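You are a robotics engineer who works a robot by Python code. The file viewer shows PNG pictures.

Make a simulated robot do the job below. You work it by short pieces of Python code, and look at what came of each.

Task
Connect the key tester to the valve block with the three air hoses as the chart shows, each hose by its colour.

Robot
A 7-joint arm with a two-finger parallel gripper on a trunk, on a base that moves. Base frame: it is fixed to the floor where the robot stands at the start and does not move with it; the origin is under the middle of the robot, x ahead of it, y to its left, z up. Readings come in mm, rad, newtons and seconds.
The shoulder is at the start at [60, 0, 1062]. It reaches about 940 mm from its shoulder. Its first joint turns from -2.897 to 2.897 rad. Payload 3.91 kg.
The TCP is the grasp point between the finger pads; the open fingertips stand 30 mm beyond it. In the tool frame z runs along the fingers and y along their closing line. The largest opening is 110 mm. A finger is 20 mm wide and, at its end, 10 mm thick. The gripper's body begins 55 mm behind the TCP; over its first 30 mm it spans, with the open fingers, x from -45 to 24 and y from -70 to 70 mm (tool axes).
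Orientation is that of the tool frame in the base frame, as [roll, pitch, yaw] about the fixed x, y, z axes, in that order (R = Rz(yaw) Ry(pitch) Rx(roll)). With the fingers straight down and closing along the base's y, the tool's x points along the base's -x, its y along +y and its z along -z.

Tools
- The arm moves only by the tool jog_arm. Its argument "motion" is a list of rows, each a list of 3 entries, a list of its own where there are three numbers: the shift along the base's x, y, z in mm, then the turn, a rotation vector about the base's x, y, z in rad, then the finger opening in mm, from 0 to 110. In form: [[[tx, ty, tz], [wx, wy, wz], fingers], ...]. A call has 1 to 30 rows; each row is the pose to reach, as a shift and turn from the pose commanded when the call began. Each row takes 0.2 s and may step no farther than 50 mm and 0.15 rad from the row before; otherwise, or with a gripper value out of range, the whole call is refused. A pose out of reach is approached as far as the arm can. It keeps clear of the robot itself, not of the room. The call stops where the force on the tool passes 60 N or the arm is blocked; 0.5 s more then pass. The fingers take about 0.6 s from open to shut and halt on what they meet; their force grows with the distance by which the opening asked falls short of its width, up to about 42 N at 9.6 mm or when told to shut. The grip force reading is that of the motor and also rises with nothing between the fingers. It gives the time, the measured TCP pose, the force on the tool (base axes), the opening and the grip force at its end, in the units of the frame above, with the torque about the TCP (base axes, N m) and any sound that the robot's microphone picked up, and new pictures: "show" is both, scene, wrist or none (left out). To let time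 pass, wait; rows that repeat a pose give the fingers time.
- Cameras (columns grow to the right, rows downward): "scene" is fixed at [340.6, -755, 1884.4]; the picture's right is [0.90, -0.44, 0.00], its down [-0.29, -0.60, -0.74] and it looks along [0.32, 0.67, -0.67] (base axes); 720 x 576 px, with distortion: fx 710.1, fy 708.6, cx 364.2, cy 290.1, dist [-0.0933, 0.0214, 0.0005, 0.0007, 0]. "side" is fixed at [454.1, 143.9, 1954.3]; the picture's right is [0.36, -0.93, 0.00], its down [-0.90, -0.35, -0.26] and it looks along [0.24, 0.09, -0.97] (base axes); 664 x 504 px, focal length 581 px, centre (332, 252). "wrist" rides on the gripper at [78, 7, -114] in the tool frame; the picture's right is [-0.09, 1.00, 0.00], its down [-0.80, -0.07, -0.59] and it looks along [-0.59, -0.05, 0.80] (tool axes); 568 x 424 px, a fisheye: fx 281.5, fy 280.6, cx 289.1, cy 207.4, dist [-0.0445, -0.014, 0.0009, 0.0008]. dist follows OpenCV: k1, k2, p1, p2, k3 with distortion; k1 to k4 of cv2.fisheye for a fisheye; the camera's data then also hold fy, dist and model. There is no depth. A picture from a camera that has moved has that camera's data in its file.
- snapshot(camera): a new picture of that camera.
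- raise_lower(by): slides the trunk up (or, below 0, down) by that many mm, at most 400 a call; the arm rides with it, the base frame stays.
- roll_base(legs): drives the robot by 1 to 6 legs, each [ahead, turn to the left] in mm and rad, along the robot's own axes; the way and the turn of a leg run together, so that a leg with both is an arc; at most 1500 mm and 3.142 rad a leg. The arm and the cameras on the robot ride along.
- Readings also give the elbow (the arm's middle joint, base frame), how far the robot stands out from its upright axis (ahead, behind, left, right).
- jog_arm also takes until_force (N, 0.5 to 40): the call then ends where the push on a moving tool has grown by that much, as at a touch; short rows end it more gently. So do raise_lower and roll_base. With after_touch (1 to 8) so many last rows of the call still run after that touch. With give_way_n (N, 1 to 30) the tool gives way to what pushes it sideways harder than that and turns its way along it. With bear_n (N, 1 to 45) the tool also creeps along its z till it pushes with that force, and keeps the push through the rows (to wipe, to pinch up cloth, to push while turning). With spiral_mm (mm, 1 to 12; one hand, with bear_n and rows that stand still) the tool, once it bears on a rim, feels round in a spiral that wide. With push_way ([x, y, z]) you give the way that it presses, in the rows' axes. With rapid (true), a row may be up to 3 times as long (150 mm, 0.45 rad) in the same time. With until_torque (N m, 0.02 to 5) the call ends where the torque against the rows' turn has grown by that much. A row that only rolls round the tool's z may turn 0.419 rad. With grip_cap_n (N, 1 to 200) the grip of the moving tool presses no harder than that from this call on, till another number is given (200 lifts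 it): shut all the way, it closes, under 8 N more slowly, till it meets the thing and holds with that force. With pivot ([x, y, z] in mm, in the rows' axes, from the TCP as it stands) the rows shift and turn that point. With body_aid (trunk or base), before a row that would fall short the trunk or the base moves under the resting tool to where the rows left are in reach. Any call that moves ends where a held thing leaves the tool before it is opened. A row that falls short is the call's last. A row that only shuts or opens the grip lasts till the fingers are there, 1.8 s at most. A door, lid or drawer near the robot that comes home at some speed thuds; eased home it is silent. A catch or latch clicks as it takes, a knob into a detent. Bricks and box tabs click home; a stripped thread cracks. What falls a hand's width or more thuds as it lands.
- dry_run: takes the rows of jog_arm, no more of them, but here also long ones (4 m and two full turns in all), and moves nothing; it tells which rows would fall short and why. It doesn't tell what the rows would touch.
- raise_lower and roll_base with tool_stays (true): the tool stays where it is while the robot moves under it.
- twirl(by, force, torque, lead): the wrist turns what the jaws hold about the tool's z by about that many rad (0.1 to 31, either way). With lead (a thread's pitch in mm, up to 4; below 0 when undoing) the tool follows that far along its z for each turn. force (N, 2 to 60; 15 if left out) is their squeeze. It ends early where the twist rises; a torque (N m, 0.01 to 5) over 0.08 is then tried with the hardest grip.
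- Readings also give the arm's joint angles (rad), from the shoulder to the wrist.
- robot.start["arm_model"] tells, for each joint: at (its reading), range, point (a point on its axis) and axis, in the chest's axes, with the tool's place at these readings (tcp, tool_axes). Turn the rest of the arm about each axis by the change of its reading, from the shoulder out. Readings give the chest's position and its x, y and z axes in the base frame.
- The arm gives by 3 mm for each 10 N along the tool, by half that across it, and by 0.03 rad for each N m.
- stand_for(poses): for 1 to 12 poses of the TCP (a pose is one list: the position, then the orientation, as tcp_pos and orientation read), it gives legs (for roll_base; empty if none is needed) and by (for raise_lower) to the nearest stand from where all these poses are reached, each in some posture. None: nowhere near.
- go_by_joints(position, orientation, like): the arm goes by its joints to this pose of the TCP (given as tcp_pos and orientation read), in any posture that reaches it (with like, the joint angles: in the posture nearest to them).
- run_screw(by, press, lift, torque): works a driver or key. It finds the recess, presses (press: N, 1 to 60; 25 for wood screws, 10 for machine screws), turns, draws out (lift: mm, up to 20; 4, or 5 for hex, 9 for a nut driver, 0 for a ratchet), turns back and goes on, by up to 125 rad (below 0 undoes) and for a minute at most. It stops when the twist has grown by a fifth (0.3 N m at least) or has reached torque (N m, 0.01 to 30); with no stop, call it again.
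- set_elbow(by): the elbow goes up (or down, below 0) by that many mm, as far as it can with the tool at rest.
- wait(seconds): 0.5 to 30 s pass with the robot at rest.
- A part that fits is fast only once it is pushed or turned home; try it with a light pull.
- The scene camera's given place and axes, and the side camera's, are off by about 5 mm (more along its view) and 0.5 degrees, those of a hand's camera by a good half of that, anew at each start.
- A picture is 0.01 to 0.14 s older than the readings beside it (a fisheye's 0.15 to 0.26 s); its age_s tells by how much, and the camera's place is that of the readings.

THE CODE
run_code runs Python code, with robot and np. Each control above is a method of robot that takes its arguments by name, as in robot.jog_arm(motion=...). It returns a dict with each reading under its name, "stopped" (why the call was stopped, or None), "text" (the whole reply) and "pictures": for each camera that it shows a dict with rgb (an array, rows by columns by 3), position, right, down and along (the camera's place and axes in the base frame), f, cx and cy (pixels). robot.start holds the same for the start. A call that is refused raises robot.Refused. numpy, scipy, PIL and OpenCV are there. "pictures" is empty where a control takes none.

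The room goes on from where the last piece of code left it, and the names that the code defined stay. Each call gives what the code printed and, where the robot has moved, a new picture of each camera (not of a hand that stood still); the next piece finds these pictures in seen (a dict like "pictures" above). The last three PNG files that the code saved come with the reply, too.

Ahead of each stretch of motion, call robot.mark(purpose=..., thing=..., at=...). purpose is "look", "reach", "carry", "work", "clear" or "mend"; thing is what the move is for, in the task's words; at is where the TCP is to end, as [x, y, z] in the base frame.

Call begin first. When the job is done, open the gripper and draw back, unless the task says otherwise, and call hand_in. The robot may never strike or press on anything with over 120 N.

Request:
begin()

```text
The code runs in /workdir/runs/start0.
clock: 0.0
tcp_pos: [313.2, -177.7, 1087.0]
orientation: [3.14, 0.001, -3.14]
force: [-0.2, 0.2, -0.1]
wrist_torque: [-0.01, 0.0, 0.01]
grip_width: 110.0
grasp_force: 0.1
joint angles: [-0.012, -0.148, -0.571, 2.246, -0.094, 1.023, -0.504]
elbow: [36.1, -23.4, 1441.4]
trunk travel left (down, up): [-507.0, 103.0]
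robot x, y, heading: [-3.2, -1.5, 0.004]
stands out: [369.0, 250.0, 258.0, 258.0]
chest position: [-0.5, -0.0, 1060.6]
chest axes: [[1.0, 0.0, 0.0], [0.0, 1.0, 0.0], [0.0, 0.0, 1.0]]
at 0 s; pictures: scene, wrist, side
```

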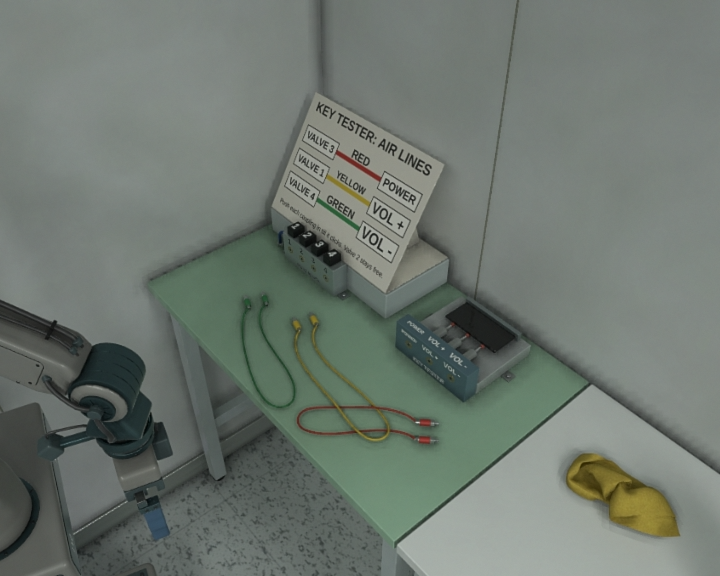

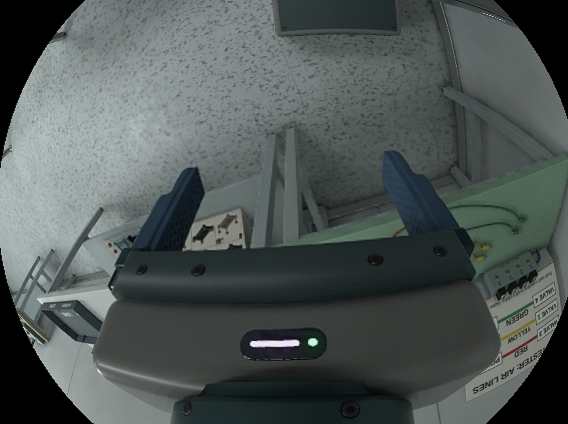

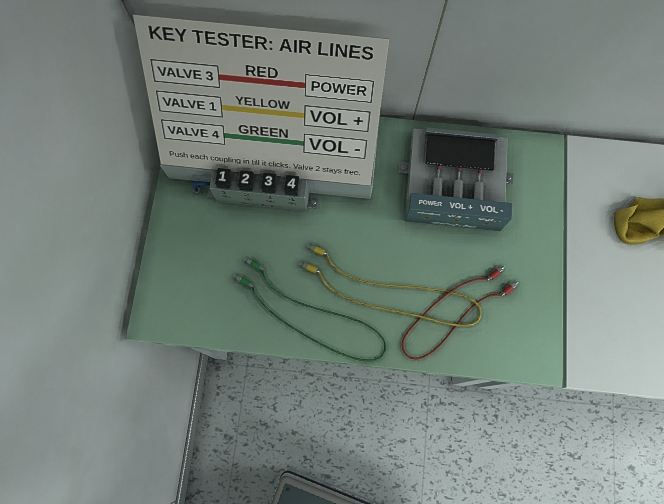

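```python
import cv2, json
from PIL import Image
print(robot.start.keys())
for k,v in robot.start.items():
    if k not in('pictures','text'): print(k, v)
for c,p in robot.start['pictures'].items():
    print(c,{k:(v if k!='rgb' else v.shape) for k,v in p.items()})
def crop(p,x0,y0,x1,y1,s,name):
    im=Image.fromarray(p['rgb'][y0:y1,x0:x1]).resize(((x1-x0)*s,(y1-y0)*s),Image.LANCZOS); im.save(name)
P=robot.start['pictures']
crop(P['scene'],220,190,550,460,4,'a.png')
crop(P['side'],170,110,540,380,4,'b.png')
```

```text
dict_keys(['stopped', 'text', 'clock', 'tcp_pos', 'orientation', 'force', 'wrist_torque', 'grip_width', 'grasp_force', 'joint angles', 'elbow', 'trunk travel left (down, up)', 'robot x, y, heading', 'stands out', 'chest position', 'chest axes', 'pictures', 'arm_model'])
stopped None
clock 0.0
tcp_pos [313.2, -177.7, 1087.0]
orientation [3.14, 0.001, -3.14]
force [-0.2, 0.2, -0.1]
wrist_torque [-0.01, 0.0, 0.01]
grip_width 110.0
grasp_force 0.1
joint angles [-0.012, -0.148, -0.571, 2.246, -0.094, 1.023, -0.504]
elbow [36.1, -23.4, 1441.4]
trunk travel left (down, up) [-507.0, 103.0]
robot x, y, heading [-3.2, -1.5, 0.004]
stands out [369.0, 250.0, 258.0, 258.0]
chest position [-0.5, -0.0, 1060.6]
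chest axes [[1.0, 0.0, 0.0], [0.0, 1.0, 0.0], [0.0, 0.0, 1.0]]
arm_model {'at': [-0.01292, -0.14835, -0.57142, 2.24537, -0.0939, 1.02329, -0.50457], 'range': [[-2.86234, 2.86234], [-1.46608, 2.05949], [-2.56563, 2.56563], [0.03491, 2.56563], [-2.86234, 2.86234], [-2.00713, 2.00713], [-3.00197, 3.00197]], 'point': [[60.0, 0.0, -159.9], [60.0, 0.0, 0.1], [43.2, -0.3, 112.8], [35.6, -20.8, 380.6], [134.7, -79.6, 354.4], [312.6, -177.8, 230.5], [312.6, -177.8, 160.5]], 'axis': [[0.0, 0.0, -1.0], [-0.013, 0.9999, 0.0], [-0.1478, -0.0019, 0.989], [0.5239, 0.848, 0.0799], [0.7474, -0.4126, -0.5207], [0.4833, 0.8755, -0.0001], [-0.0001, 0.0, -1.0]], 'slides': [False, False, False, False, False, False, False], 'tcp': [312.6, -177.8, 25.5], 'tool_axes': [[-1.0, -0.0001, 0.0001], [-0.0001, 1.0, 0.0], [-0.0001, 0.0, -1.0]]}
scene {'position': array([ 340.6, -755. , 1884.4]), 'right': array([ 0.8999, -0.436 ,  0.    ]), 'down': array([-0.2917, -0.6021, -0.7433]), 'along': array([ 0.3241,  0.6689, -0.669 ]), 'f': 710.1, 'cx': 364.2, 'cy': 290.1, 'fy': 708.6, 'dist': array([-0.0933,  0.0214,  0.0005,  0.0007,  0.    ]), 'model': 'radial', 'age_s': 0.021, 'rgb': (576, 720, 3)}
wrist {'position': array([ 233.4, -171.4, 1200.1]), 'right': array([0.0868, 0.9962, 0.0011]), 'down': array([ 0.801 , -0.0705,  0.5945]), 'along': array([ 0.5922, -0.0507, -0.8041]), 'f': 281.5, 'cx': 289.1, 'cy': 207.4, 'fy': 280.6, 'dist': array([-0.0445, -0.014 ,  0.0009,  0.0008]), 'model': 'fisheye', 'age_s': 0.224, 'rgb': (424, 568, 3)}
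side {'position': array([ 454.1,  143.9, 1954.3]), 'right': array([ 0.3576, -0.9339,  0.    ]), 'down': array([-0.9022, -0.3454, -0.2585]), 'along': array([ 0.2414,  0.0924, -0.966 ]), 'f': 581.0, 'cx': 332.0, 'cy': 252.0, 'age_s': 0.026, 'rgb': (504, 664, 3)}
at 0 s; pictures: a.png, b.png
```

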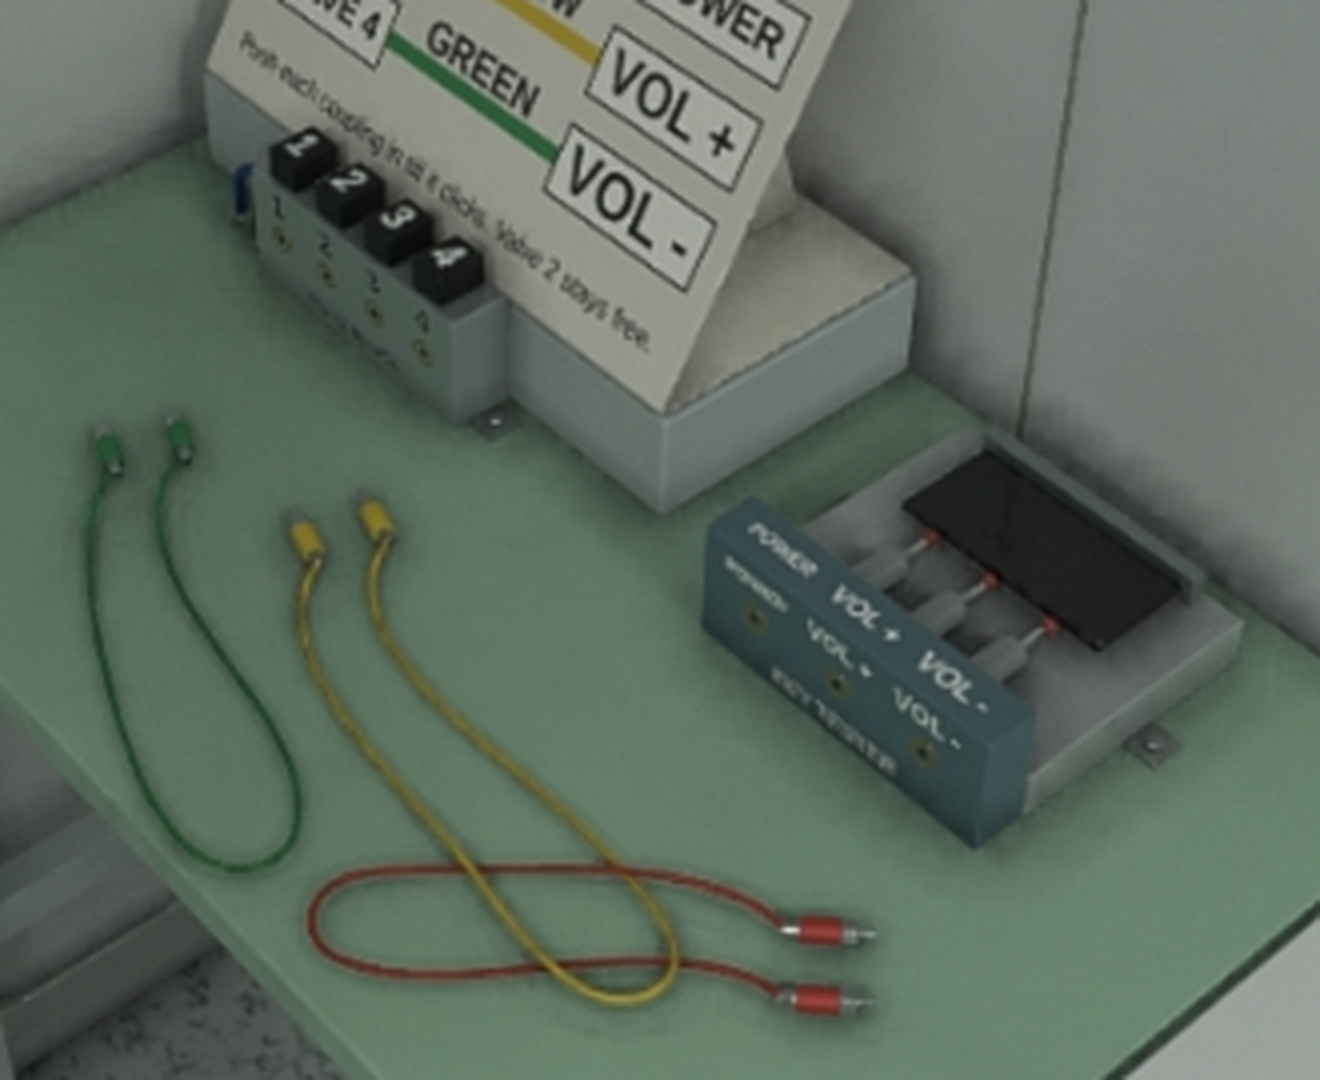

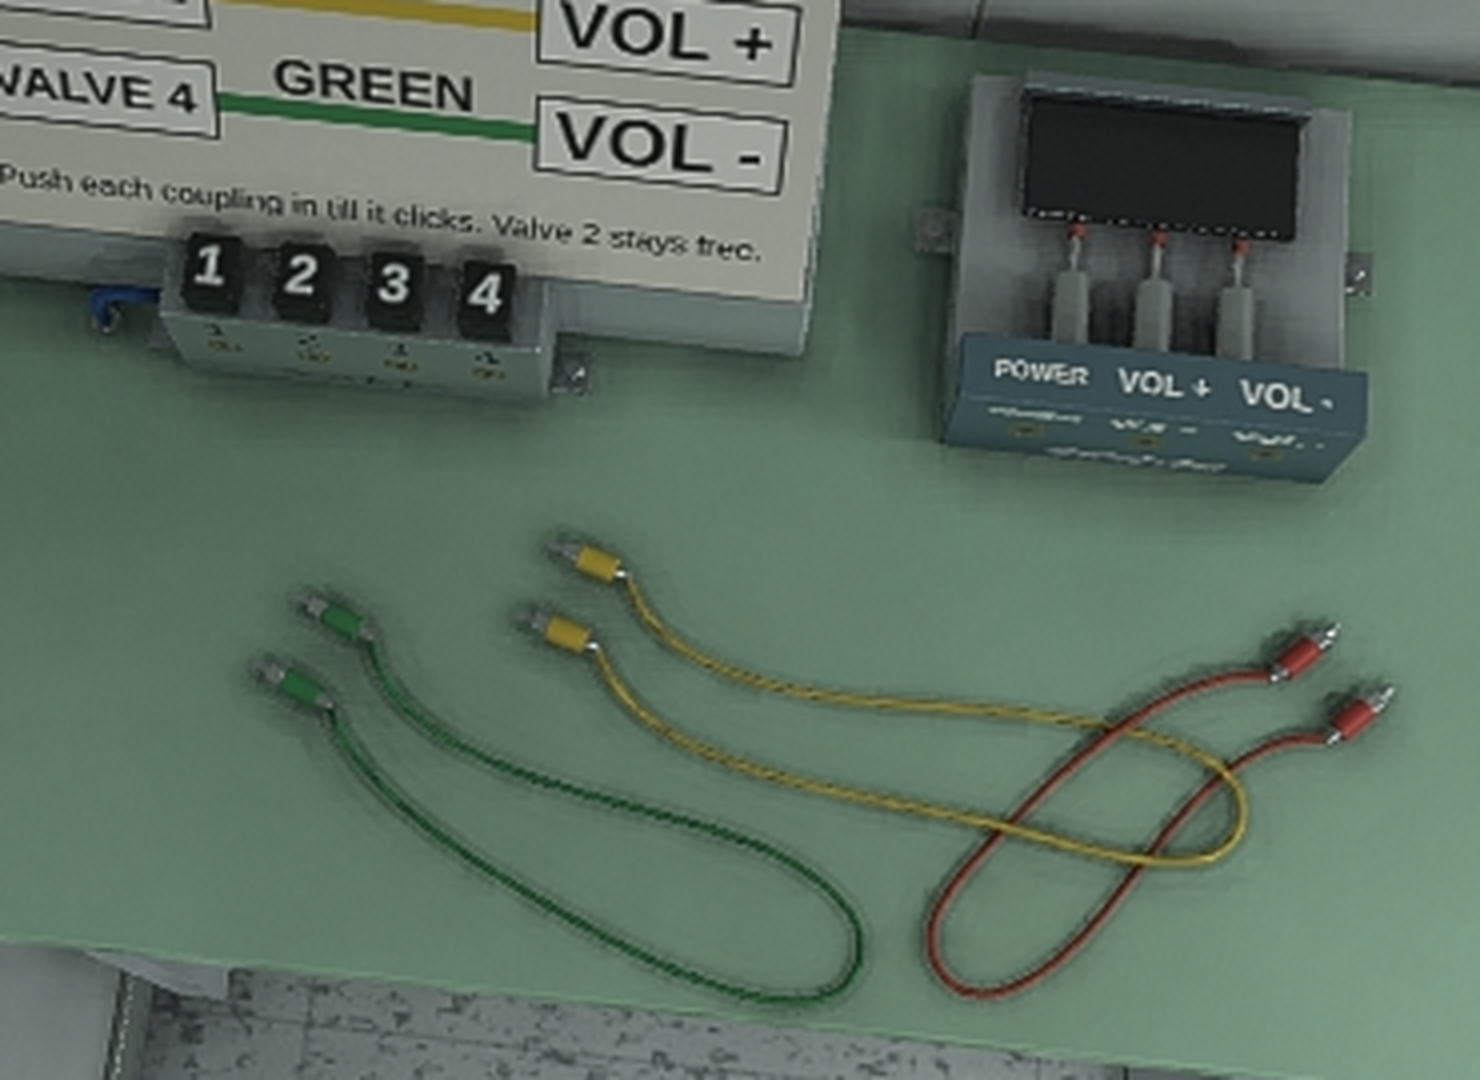

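```python
from scipy.spatial.transform import Rotation as Rot
from scipy.optimize import least_squares
np.set_printoptions(precision=2,suppress=True,linewidth=150)
def camR(p): 
    M=np.array([p['right'],p['down'],p['along']],float)
    u,s,vt=np.linalg.svd(M); return u@vt
def ray(p,u,v):
    K=np.array([[p['f'],0,p['cx']],[0,p.get('fy',p['f']),p['cy']],[0,0,1]],float)
    pt=np.array([[[u,v]]],float)
    if p.get('model')=='fisheye': n=cv2.fisheye.undistortPoints(pt,K,np.array(p['dist'],float))[0,0]
    elif 'dist' in p: n=cv2.undistortPoints(pt,K,np.array(p['dist'],float))[0,0]
    else: n=np.array([(u-p['cx'])/p['f'],(v-p['cy'])/p['f']])
    d=camR(p).T@np.array([n[0],n[1],1]); return np.array(p['position'],float),d/np.linalg.norm(d)
def proj(p,X):
    X=np.atleast_2d(np.array(X,float)); c=(camR(p)@(X-p['position']).T).T
    fy=p.get('fy',p['f'])
    if p.get('model')=='fisheye':
        r=np.hypot(c[:,0],c[:,1]); th=np.arctan2(r,c[:,2]); k=p['dist']
        td=th*(1+k[0]*th**2+k[1]*th**4+k[2]*th**6+k[3]*th**8)
        x=c[:,0]/np.maximum(r,1e-9)*td; y=c[:,1]/np.maximum(r,1e-9)*td
    else:
        x=c[:,0]/c[:,2]; y=c[:,1]/c[:,2]
        if 'dist' in p:
            k1,k2,p1,p2,k3=p['dist']; r2=x*x+y*y; g=1+k1*r2+k2*r2**2+k3*r2**3
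            x,y=x*g+2*p1*x*y+p2*(r2+2*x*x), y*g+p1*(r2+2*y*y)+2*p2*x*y
    return np.squeeze(np.c_[p['f']*x+p['cx'],fy*y+p['cy']])
def tri(obs):
    A=np.zeros((3,3));b=np.zeros(3);rs=[ray(*o) for o in obs]
    for o,d in rs:
        M=np.eye(3)-np.outer(d,d);A+=M;b+=M@o
    X=np.linalg.solve(A,b)
    return X,[float(np.linalg.norm(np.cross(X-o,d))) for o,d in rs]
def onz(p,u,v,z):
    o,d=ray(p,u,v); return o+d*(z-o[2])/d[2]
def avg(cam,n=8):
    ps=[robot.snapshot(camera=cam)['pictures'][cam] for i in range(n)]
    p=dict(ps[-1]); p['rgb']=np.mean([q['rgb'].astype(float) for q in ps],0).round().astype(np.uint8); return p
def zoom(p,x0,y0,x1,y1,s,name,pts=None,gain=1.0,grid=10):
    from PIL import ImageDraw
    a=np.clip(p['rgb'][y0:y1,x0:x1].astype(float)*gain,0,255).astype(np.uint8)
    im=Image.fromarray(a).resize(((x1-x0)*s,(y1-y0)*s),Image.BICUBIC); d=ImageDraw.Draw(im)
    for x in range((x0//grid+1)*grid,x1,grid):
        X=(x-x0+.5)*s; d.line([X,0,X,8],fill=(255,255,0)); d.text((X+2,8),str(x),fill=(255,255,0))
    for y in range((y0//grid+1)*grid,y1,grid):
        Y=(y-y0+.5)*s; d.line([0,Y,8,Y],fill=(255,255,0)); d.text((10,Y-5),str(y),fill=(255,255,0))
    if pts is not None:
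        for u,v in np.atleast_2d(pts):
            X=(u-x0+.5)*s;Y=(v-y0+.5)*s; d.line([X-5,Y,X+5,Y],fill=(255,0,255)); d.line([X,Y-5,X,Y+5],fill=(255,0,255))
    if name: im.save(name)
    return im
SC=avg('scene');SD=avg('side')
def A(x,y): return (SC,220+x/4-.5,190+y/4-.5)
def B(x,y): return (SD,170+x/4-.5,110+y/4-.5)
pairs={'v1':((281,238),(224,346)),'v2':((326,274),(313,356)),'v3':((374,312),(401,366)),'v4':((423,351),(490,374)),
'pow':((754,617),(1027,430)),'vp':((837,683),(1146,441)),'vm':((923,752),(1266,453)),
'g_far':((180,436),(341,620)),'g_near':((108,449),(299,686)),'y_far':((376,519),(597,563)),'y_near':((305,538),(567,633)),
'r_far':((820,931),(1300,655)),'r_near':((817,1000),(1355,718)),'screwV':((496,421),(574,375)),'screwT':((1153,744),(1357,274)),
'tcornerTR':((987,742),(1366,433)),'tcornerBR':((978,848),(1322,482)),'tcornerTL':((710,524),(959,394)),'tcornerBL':((702,628),(943,441)),
'vTR':((455,320),(541,349)),'vBR':((455,424),(547,398)),'chartboxB':((662,514),(802,355)),'chartboxT':((665,412),(803,302))}
W={}
for k,(a,b) in pairs.items():
    X,e=tri([A(*a),B(*b)]);W[k]=X;print(k,X,np.round(e,1))
print(tri([(SC,147,283),(SD,125,339)]),tri([(SC,395,543),(SD,563,387)]),tri([(SC,590,383),(SD,566,135)]))
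zoom(SC,230,280,340,350,12,'a.png',gain=1.4)
zoom(SC,390,310,490,455,9,'b.png',gain=1.4)
zoom(SD,400,250,530,370,10,'c.png',gain=1.4)
```

```text
v1 [758.25 495.32 841.43] [6.4 6.4]
v2 [768.79 450.39 843.48] [6.5 6.5]
v3 [780.14 406.64 843.57] [6.1 6.1]
v4 [791.8  362.89 844.1 ] [6.4 6.4]
pow [859.86 100.19 845.55] [6.5 6.5]
vp [875.55  42.78 845.39] [6.7 6.7]
vm [890.54 -15.   845.97] [6.9 6.9]
g_far [653.71 390.6  810.72] [5.7 5.7]
g_near [614.08 396.88 811.63] [6.2 6.2]
y_far [726.84 280.28 812.39] [6.3 6.3]
y_near [686.42 280.89 814.83] [6.7 6.7]
r_far [807.04 -66.82 813.92] [7.3 7.3]
r_near [ 785.73 -101.54  815.13] [7.2 7.2]
screwV [819.38 328.89 807.4 ] [5.4 5.4]
screwT [1016.22  -35.68  810.45] [7.2 7.2]
tcornerTR [900.58 -51.09 886.03] [7.7 7.7]
tcornerBR [902.21 -52.29 807.19] [6.1 6.1]
tcornerTL [853.09 138.35 880.43] [6. 6.]
tcornerBL [852.13 137.46 806.25] [7.6 7.6]
vTR [800.71 336.65 883.61] [6.2 6.2]
vBR [800.33 337.66 806.74] [7.7 7.7]
chartboxB [870.89 221.68 807.33] [6.8 6.8]
chartboxT [872.18 225.86 877.94] [5.8 5.8]
(array([425.6 , 574.33, 797.72]), [4.259248634267773, 4.259248634267757]) (array([ 643.45, -257.24,  805.17]), [5.422440480380932, 5.422440480380864]) (array([1156.94, -122.95,  806.89]), [7.790863342284184, 7.7908633422839815])
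at 0 s; pictures: a.png, b.png, c.png
```

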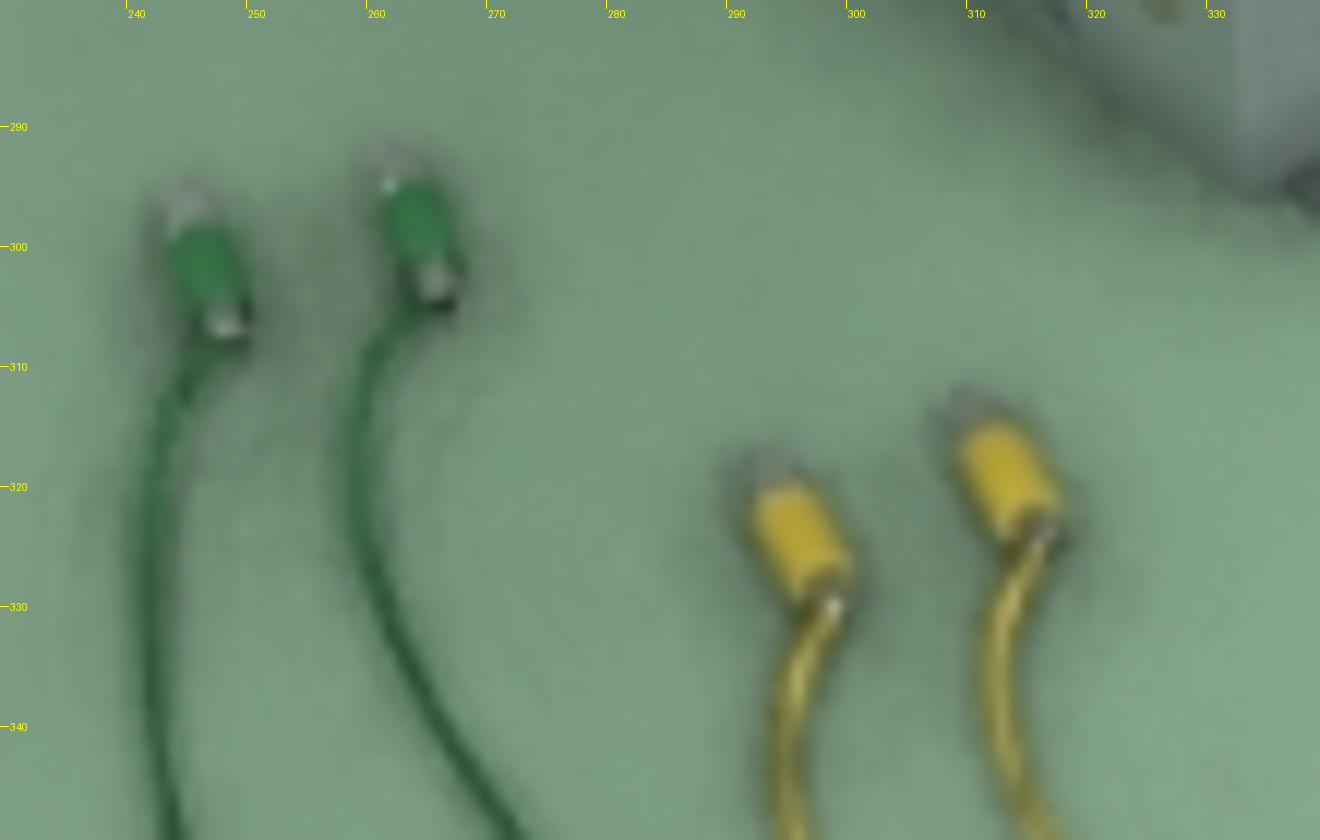

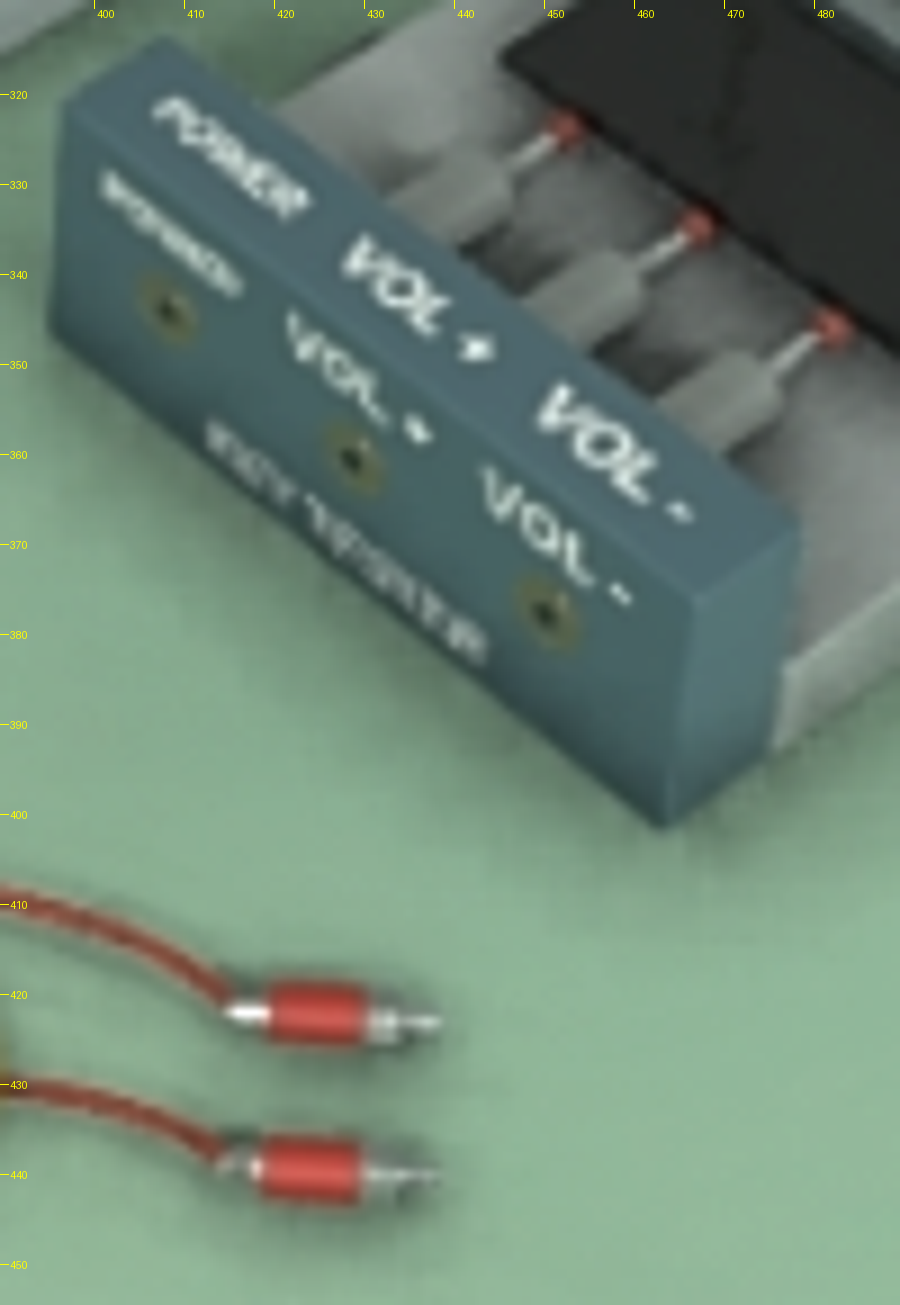

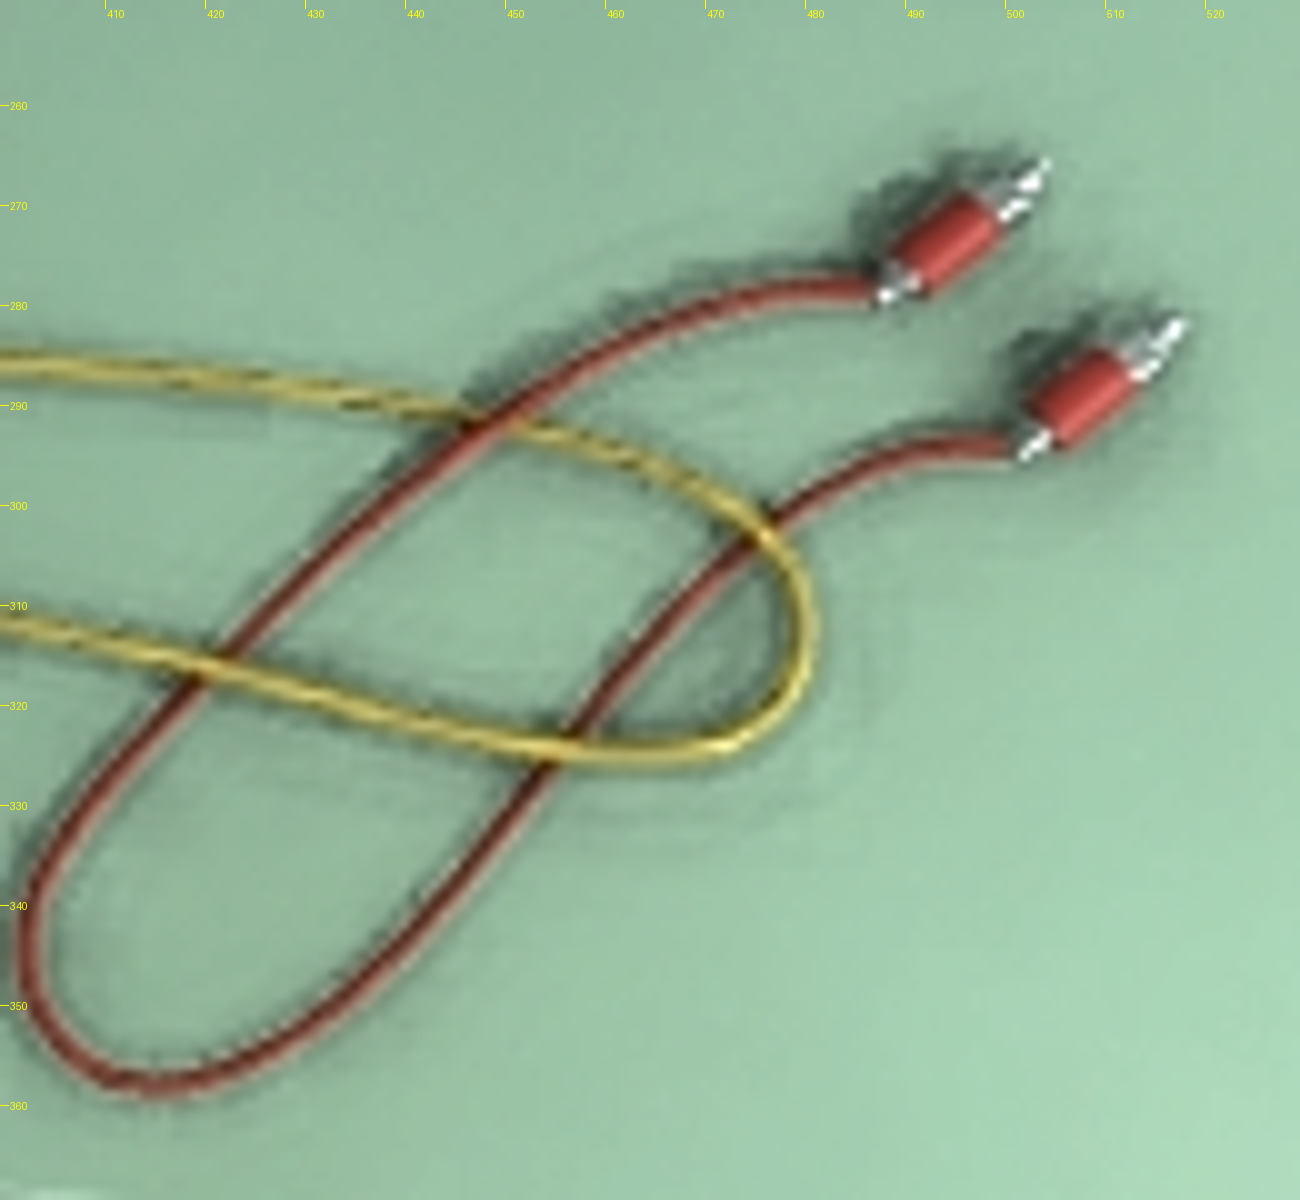

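```python
WR=avg('wrist',4)
TH=np.radians(14.7); U=np.array([np.cos(TH),np.sin(TH),0]); V=np.array([-np.sin(TH),np.cos(TH),0]); Z=np.array([0,0,1.])
def uv(X): X=np.array(X); return np.array([X@U,X@V,X[2]])
def xyz(u,v,z): return U*u+V*v+Z*z
for k in W: print(k,uv(W[k]))
for n,o in {'chartTR':[(SC,445,163),(SD,389,39)],'chartTL':[(SC,316,93),(SD,134,15)],'sol4':[A(449,258),B(487,293)],'basecorner':[(SD,282,472),(WR,399,32)],
 'gfar':[(WR,522,218),B(341,620),A(180,436)],'gnear':[(WR,516,229),B(341,620),A(180,436)]}.items():
    X,e=tri(o);print(n,X,uv(X),e)
def plen(pts): 
    X=np.array([onz(*B(*p),808) for p in pts]); return np.linalg.norm(np.diff(X,axis=0),axis=1).sum()
print('Y',plen([(625,575),(660,635),(750,680),(900,703),(1100,722),(1200,755),(1243,810),(1220,855),(1160,860),(1000,828),(800,783),(660,725),(595,650)]))
print('G',plen([(368,640),(400,705),(500,765),(700,825),(820,880),(860,945),(820,995),(750,995),(600,935),(420,820),(330,710)]))
print('R',plen([(1275,677),(1200,683),(1110,730),(1000,828),(935,920),(945,980),(1000,990),(1080,935),(1200,795),(1270,745),(1330,738)]))
zoom(SC,20,400,200,560,7,'a.png',gain=1.4)
zoom(WR,100,120,568,424,3,'b.png',gain=1.3,grid=20)
zoom(SD,225,235,340,300,12,'c.png',gain=1.4)
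```

```text
v1 [859.12 286.7  841.43]
v2 [857.92 240.56 843.48]
v3 [857.79 195.37 843.57]
v4 [857.97 150.08 844.1 ]
pow [ 857.14 -121.28  845.55]
vp [ 857.75 -180.8   845.39]
vm [ 857.58 -240.49  845.97]
g_far [731.43 211.93 810.72]
g_near [694.69 228.06 811.63]
y_far [774.17  86.67 812.39]
y_near [735.23  97.51 814.83]
r_far [ 763.67 -269.42  813.92]
r_near [ 734.25 -297.6   815.13]
screwV [876.02 110.2  807.4 ]
screwT [ 973.9  -292.39  810.45]
tcornerTR [ 858.13 -277.95  886.03]
tcornerBR [ 859.41 -279.52  807.19]
tcornerTL [860.28 -82.65 880.43]
tcornerBL [859.12 -83.27 806.25]
vTR [859.93 122.44 883.61]
vBR [859.81 123.51 806.74]
chartboxB [898.64  -6.58 807.33]
chartboxT [900.95  -2.85 877.94]
chartTR [1016.76  263.63 1137.65] [1050.38   -3.01 1137.65] [5.378984571498395, 5.378984571498646]
chartTL [ 913.28  671.44 1129.68] [1053.76  417.71 1129.68] [7.040905688173115, 7.040905688172981]
sol4 [812.3  368.78 899.94] [879.29 150.58 899.94] [6.587323138907642, 6.587323138907455]
basecorner [233.11 214.78 217.4 ] [279.98 148.6  217.4 ] [7.463763387082391, 7.463763387082428]
gfar [647.25 407.47 791.34] [729.46 229.89 791.34] [24.594239161938056, 20.49563764663313, 6.097321578013887]
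gnear [653.68 394.7  803.31] [732.44 215.91 803.31] [3.59458873244562, 7.679179661953237, 4.7778793326946305]
Y 713.3225642023611
G 625.9899837992904
R 495.8520719260291
at 0 s; pictures: a.png, b.png, c.png
```

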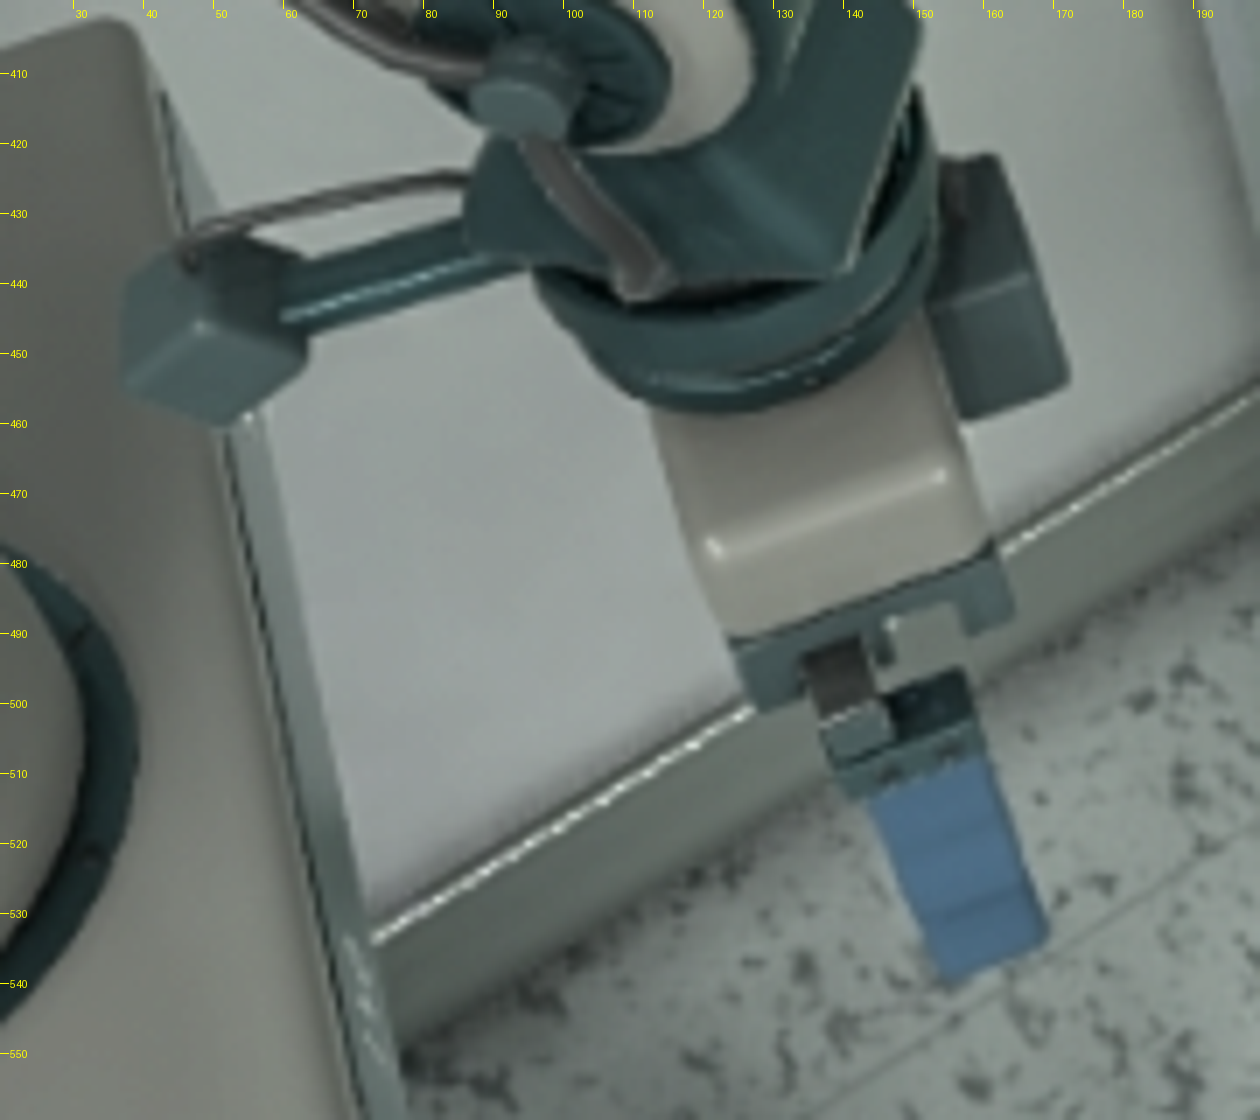

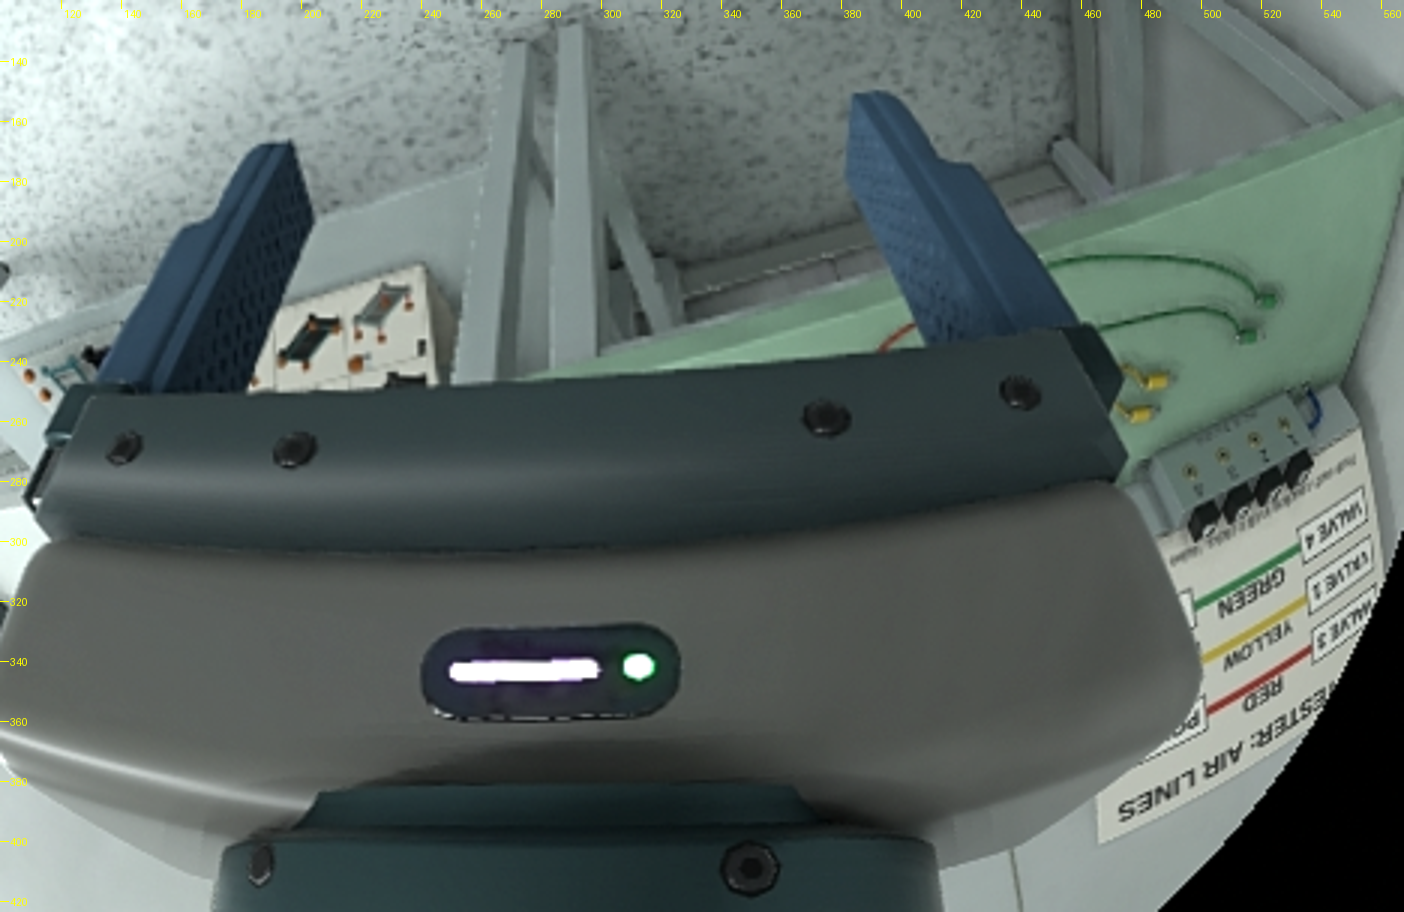

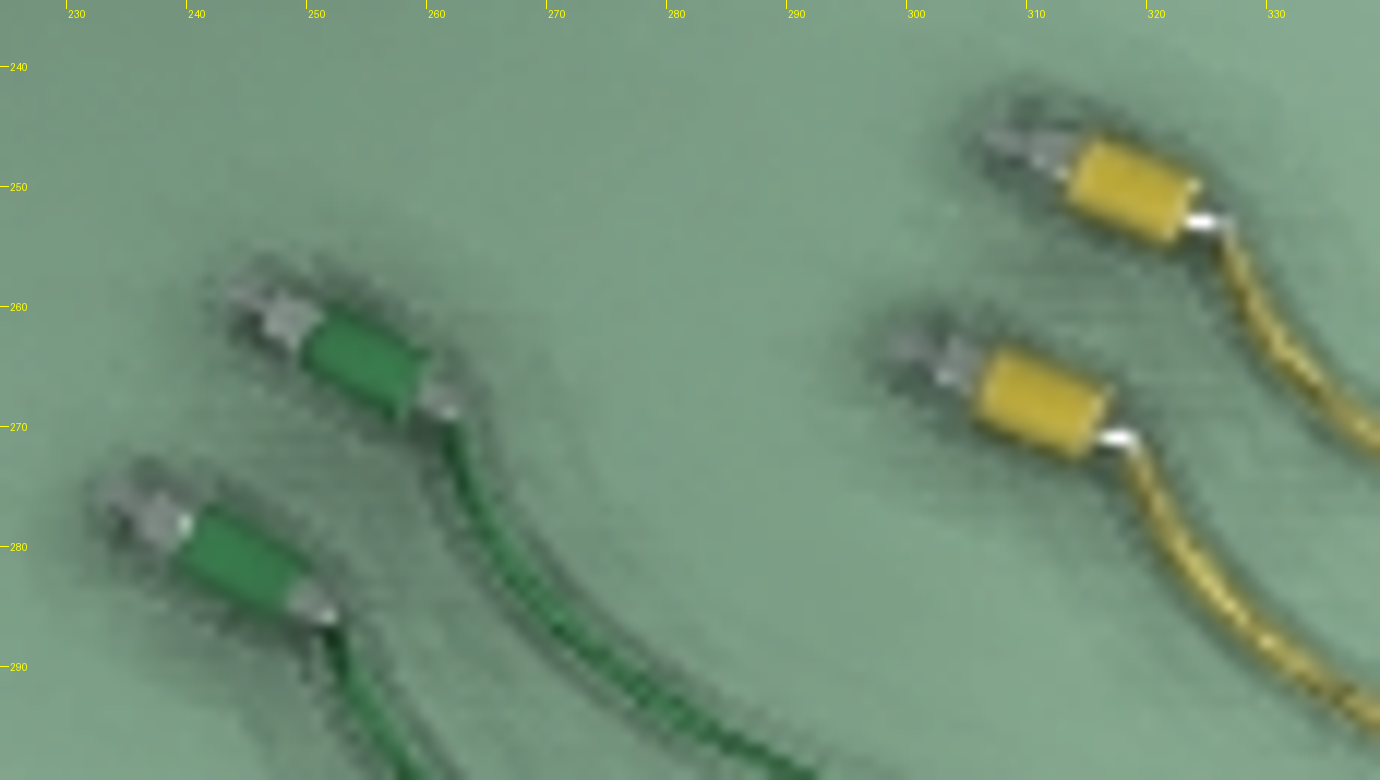

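```python
last=robot.start
def Rt(yaw,tilt=0):
    d=np.array([np.cos(yaw),np.sin(yaw),0]); y=np.cross(Z,d)
    R=np.c_[-d,y,-Z]; return Rot.from_rotvec(-tilt*y).as_matrix()@R
def pose(r=None):
    r=r or last; return np.array(r['tcp_pos'],float),Rot.from_euler('xyz',r['orientation']).as_matrix()
def rep(r):
    p,R=pose(r); f=np.array(r['force'])
    print('t',r['clock'],'stop',r['stopped'],'| tcp',p,'uv',uv(p),'yaw',round(np.degrees(np.arctan2(-R[1,0],-R[0,0])),2),'zax',R[:,2].round(4)*1000,'| F(uv)',uv(f),'T',r['wrist_torque'],'grip',r['grip_width'],r['grasp_force'],'|',{k:v for k,v in r.items() if 'sound' in k or 'hear' in k})
a=onz(SD,326,253,812);b=onz(SD,307,245.5,812);print(np.degrees(np.arctan2(*(b-a)[1::-1])),np.linalg.norm(b-a))
ps=[list(xyz(838,286,870))+list(Rot.from_matrix(Rt(TH)).as_euler('xyz')),list(xyz(838,-241,870))+list(Rot.from_matrix(Rt(TH)).as_euler('xyz')),list(xyz(695,228,836))+list(Rot.from_matrix(Rt(1.4)).as_euler('xyz'))]
print(robot.stand_for(poses=[[float(x) for x in p] for p in ps])['text'])
robot.mark(purpose='reach',thing='yellow hose',at=[727,280,837])
last=robot.roll_base(legs=[[240,0.253]]); print(last['text']); rep(last)
```

```text
88.75561300429997 41.93560102931802
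legs: [[0.0, 0.244], [309.2, 0.0], [0.0, -0.244]]
by: 0.0
clock: 2.2
tcp_pos: [580.2, -65.0, 1086.8]
orientation: [3.141, 0.0, -2.888]
force: [-0.1, -0.6, -0.8]
wrist_torque: [0.02, 0.01, -0.02]
grip_width: 110.0
grasp_force: 0.0
joint angles: [-0.012, -0.147, -0.571, 2.244, -0.093, 1.025, -0.504]
elbow: [273.4, 18.6, 1444.4]
trunk travel left (down, up): [-507.0, 103.0]
robot x, y, heading: [233.5, 29.5, 0.25]
stands out: [369.0, 250.0, 258.0, 258.0]
chest position: [232.5, 28.7, 1061.8]
chest axes: [[0.9682, 0.2501, 0.0002], [-0.2501, 0.9682, 0.0], [-0.0002, -0.0001, 1.0]]
t 2.2 stop None | tcp [ 580.2  -65.  1086.8] uv [ 544.71 -210.1  1086.8 ] yaw 14.53 zax [   -0.1     0.6 -1000. ] | F(uv) [-0.25 -0.55 -0.8 ] T [0.02, 0.01, -0.02] grip 110.0 0.0 | {}
at 2 s; pictures: scene, wrist, side
```

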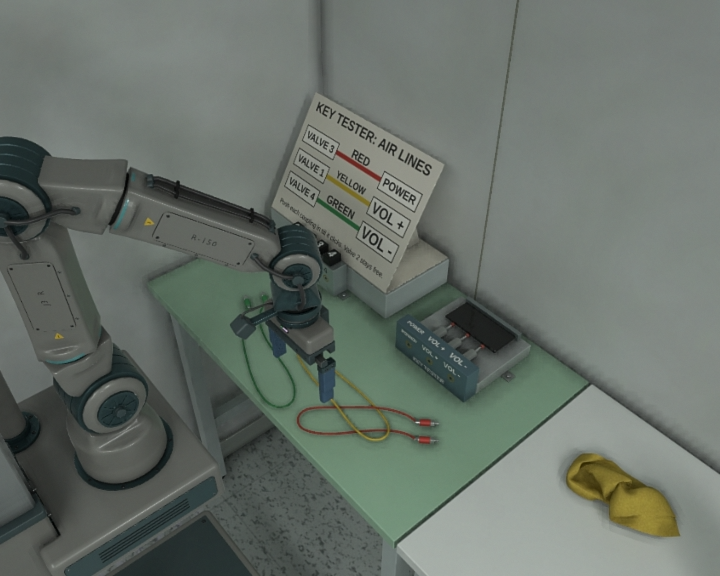

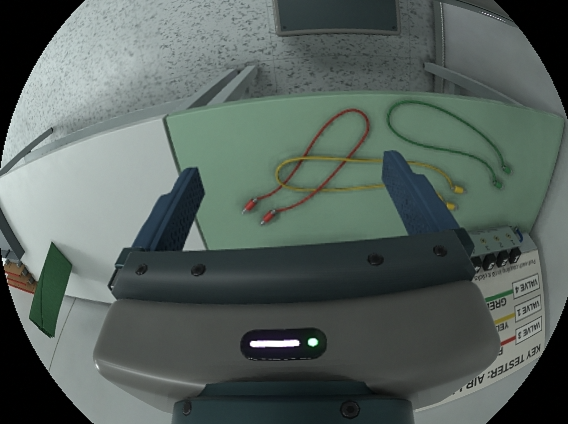

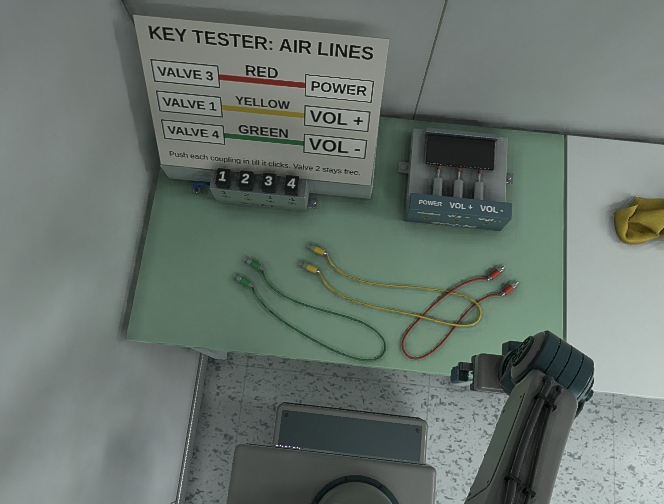

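```python
def wpic(n=6):
    p=avg('wrist',n); p['tcp'],p['R']=pose(); return p
W0=WR; W0['tcp'],W0['R']=pose(robot.start)
W1=wpic()
print(W1['position'],W1['R'].T@(W1['position']-W1['tcp']),W0['R'].T@(W0['position']-W0['tcp']))
print(camR(W1)@W1['R']*1000)
zoom(W1,430,150,545,270,10,'a.png',gain=1.4,pts=proj(W1,[W[k] for k in ['v1','v2','v3','v4','g_far','g_near','y_far','y_near']]))
zoom(W1,230,150,330,235,12,'b.png',gain=1.3,pts=proj(W1,[W[k] for k in ['r_far','r_near']]))
zoom(W0,470,205,550,300,12,'c.png',gain=1.4)
```

```text
[ 502.4  -77.4 1200. ] [  78.42    7.58 -113.2 ] [  79.68    6.61 -113.17]
[[ -87.75  996.14    1.11]
 [-800.73  -69.87 -594.94]
 [-592.57  -53.09  803.77]]
at 2 s; pictures: a.png, b.png, c.png
```

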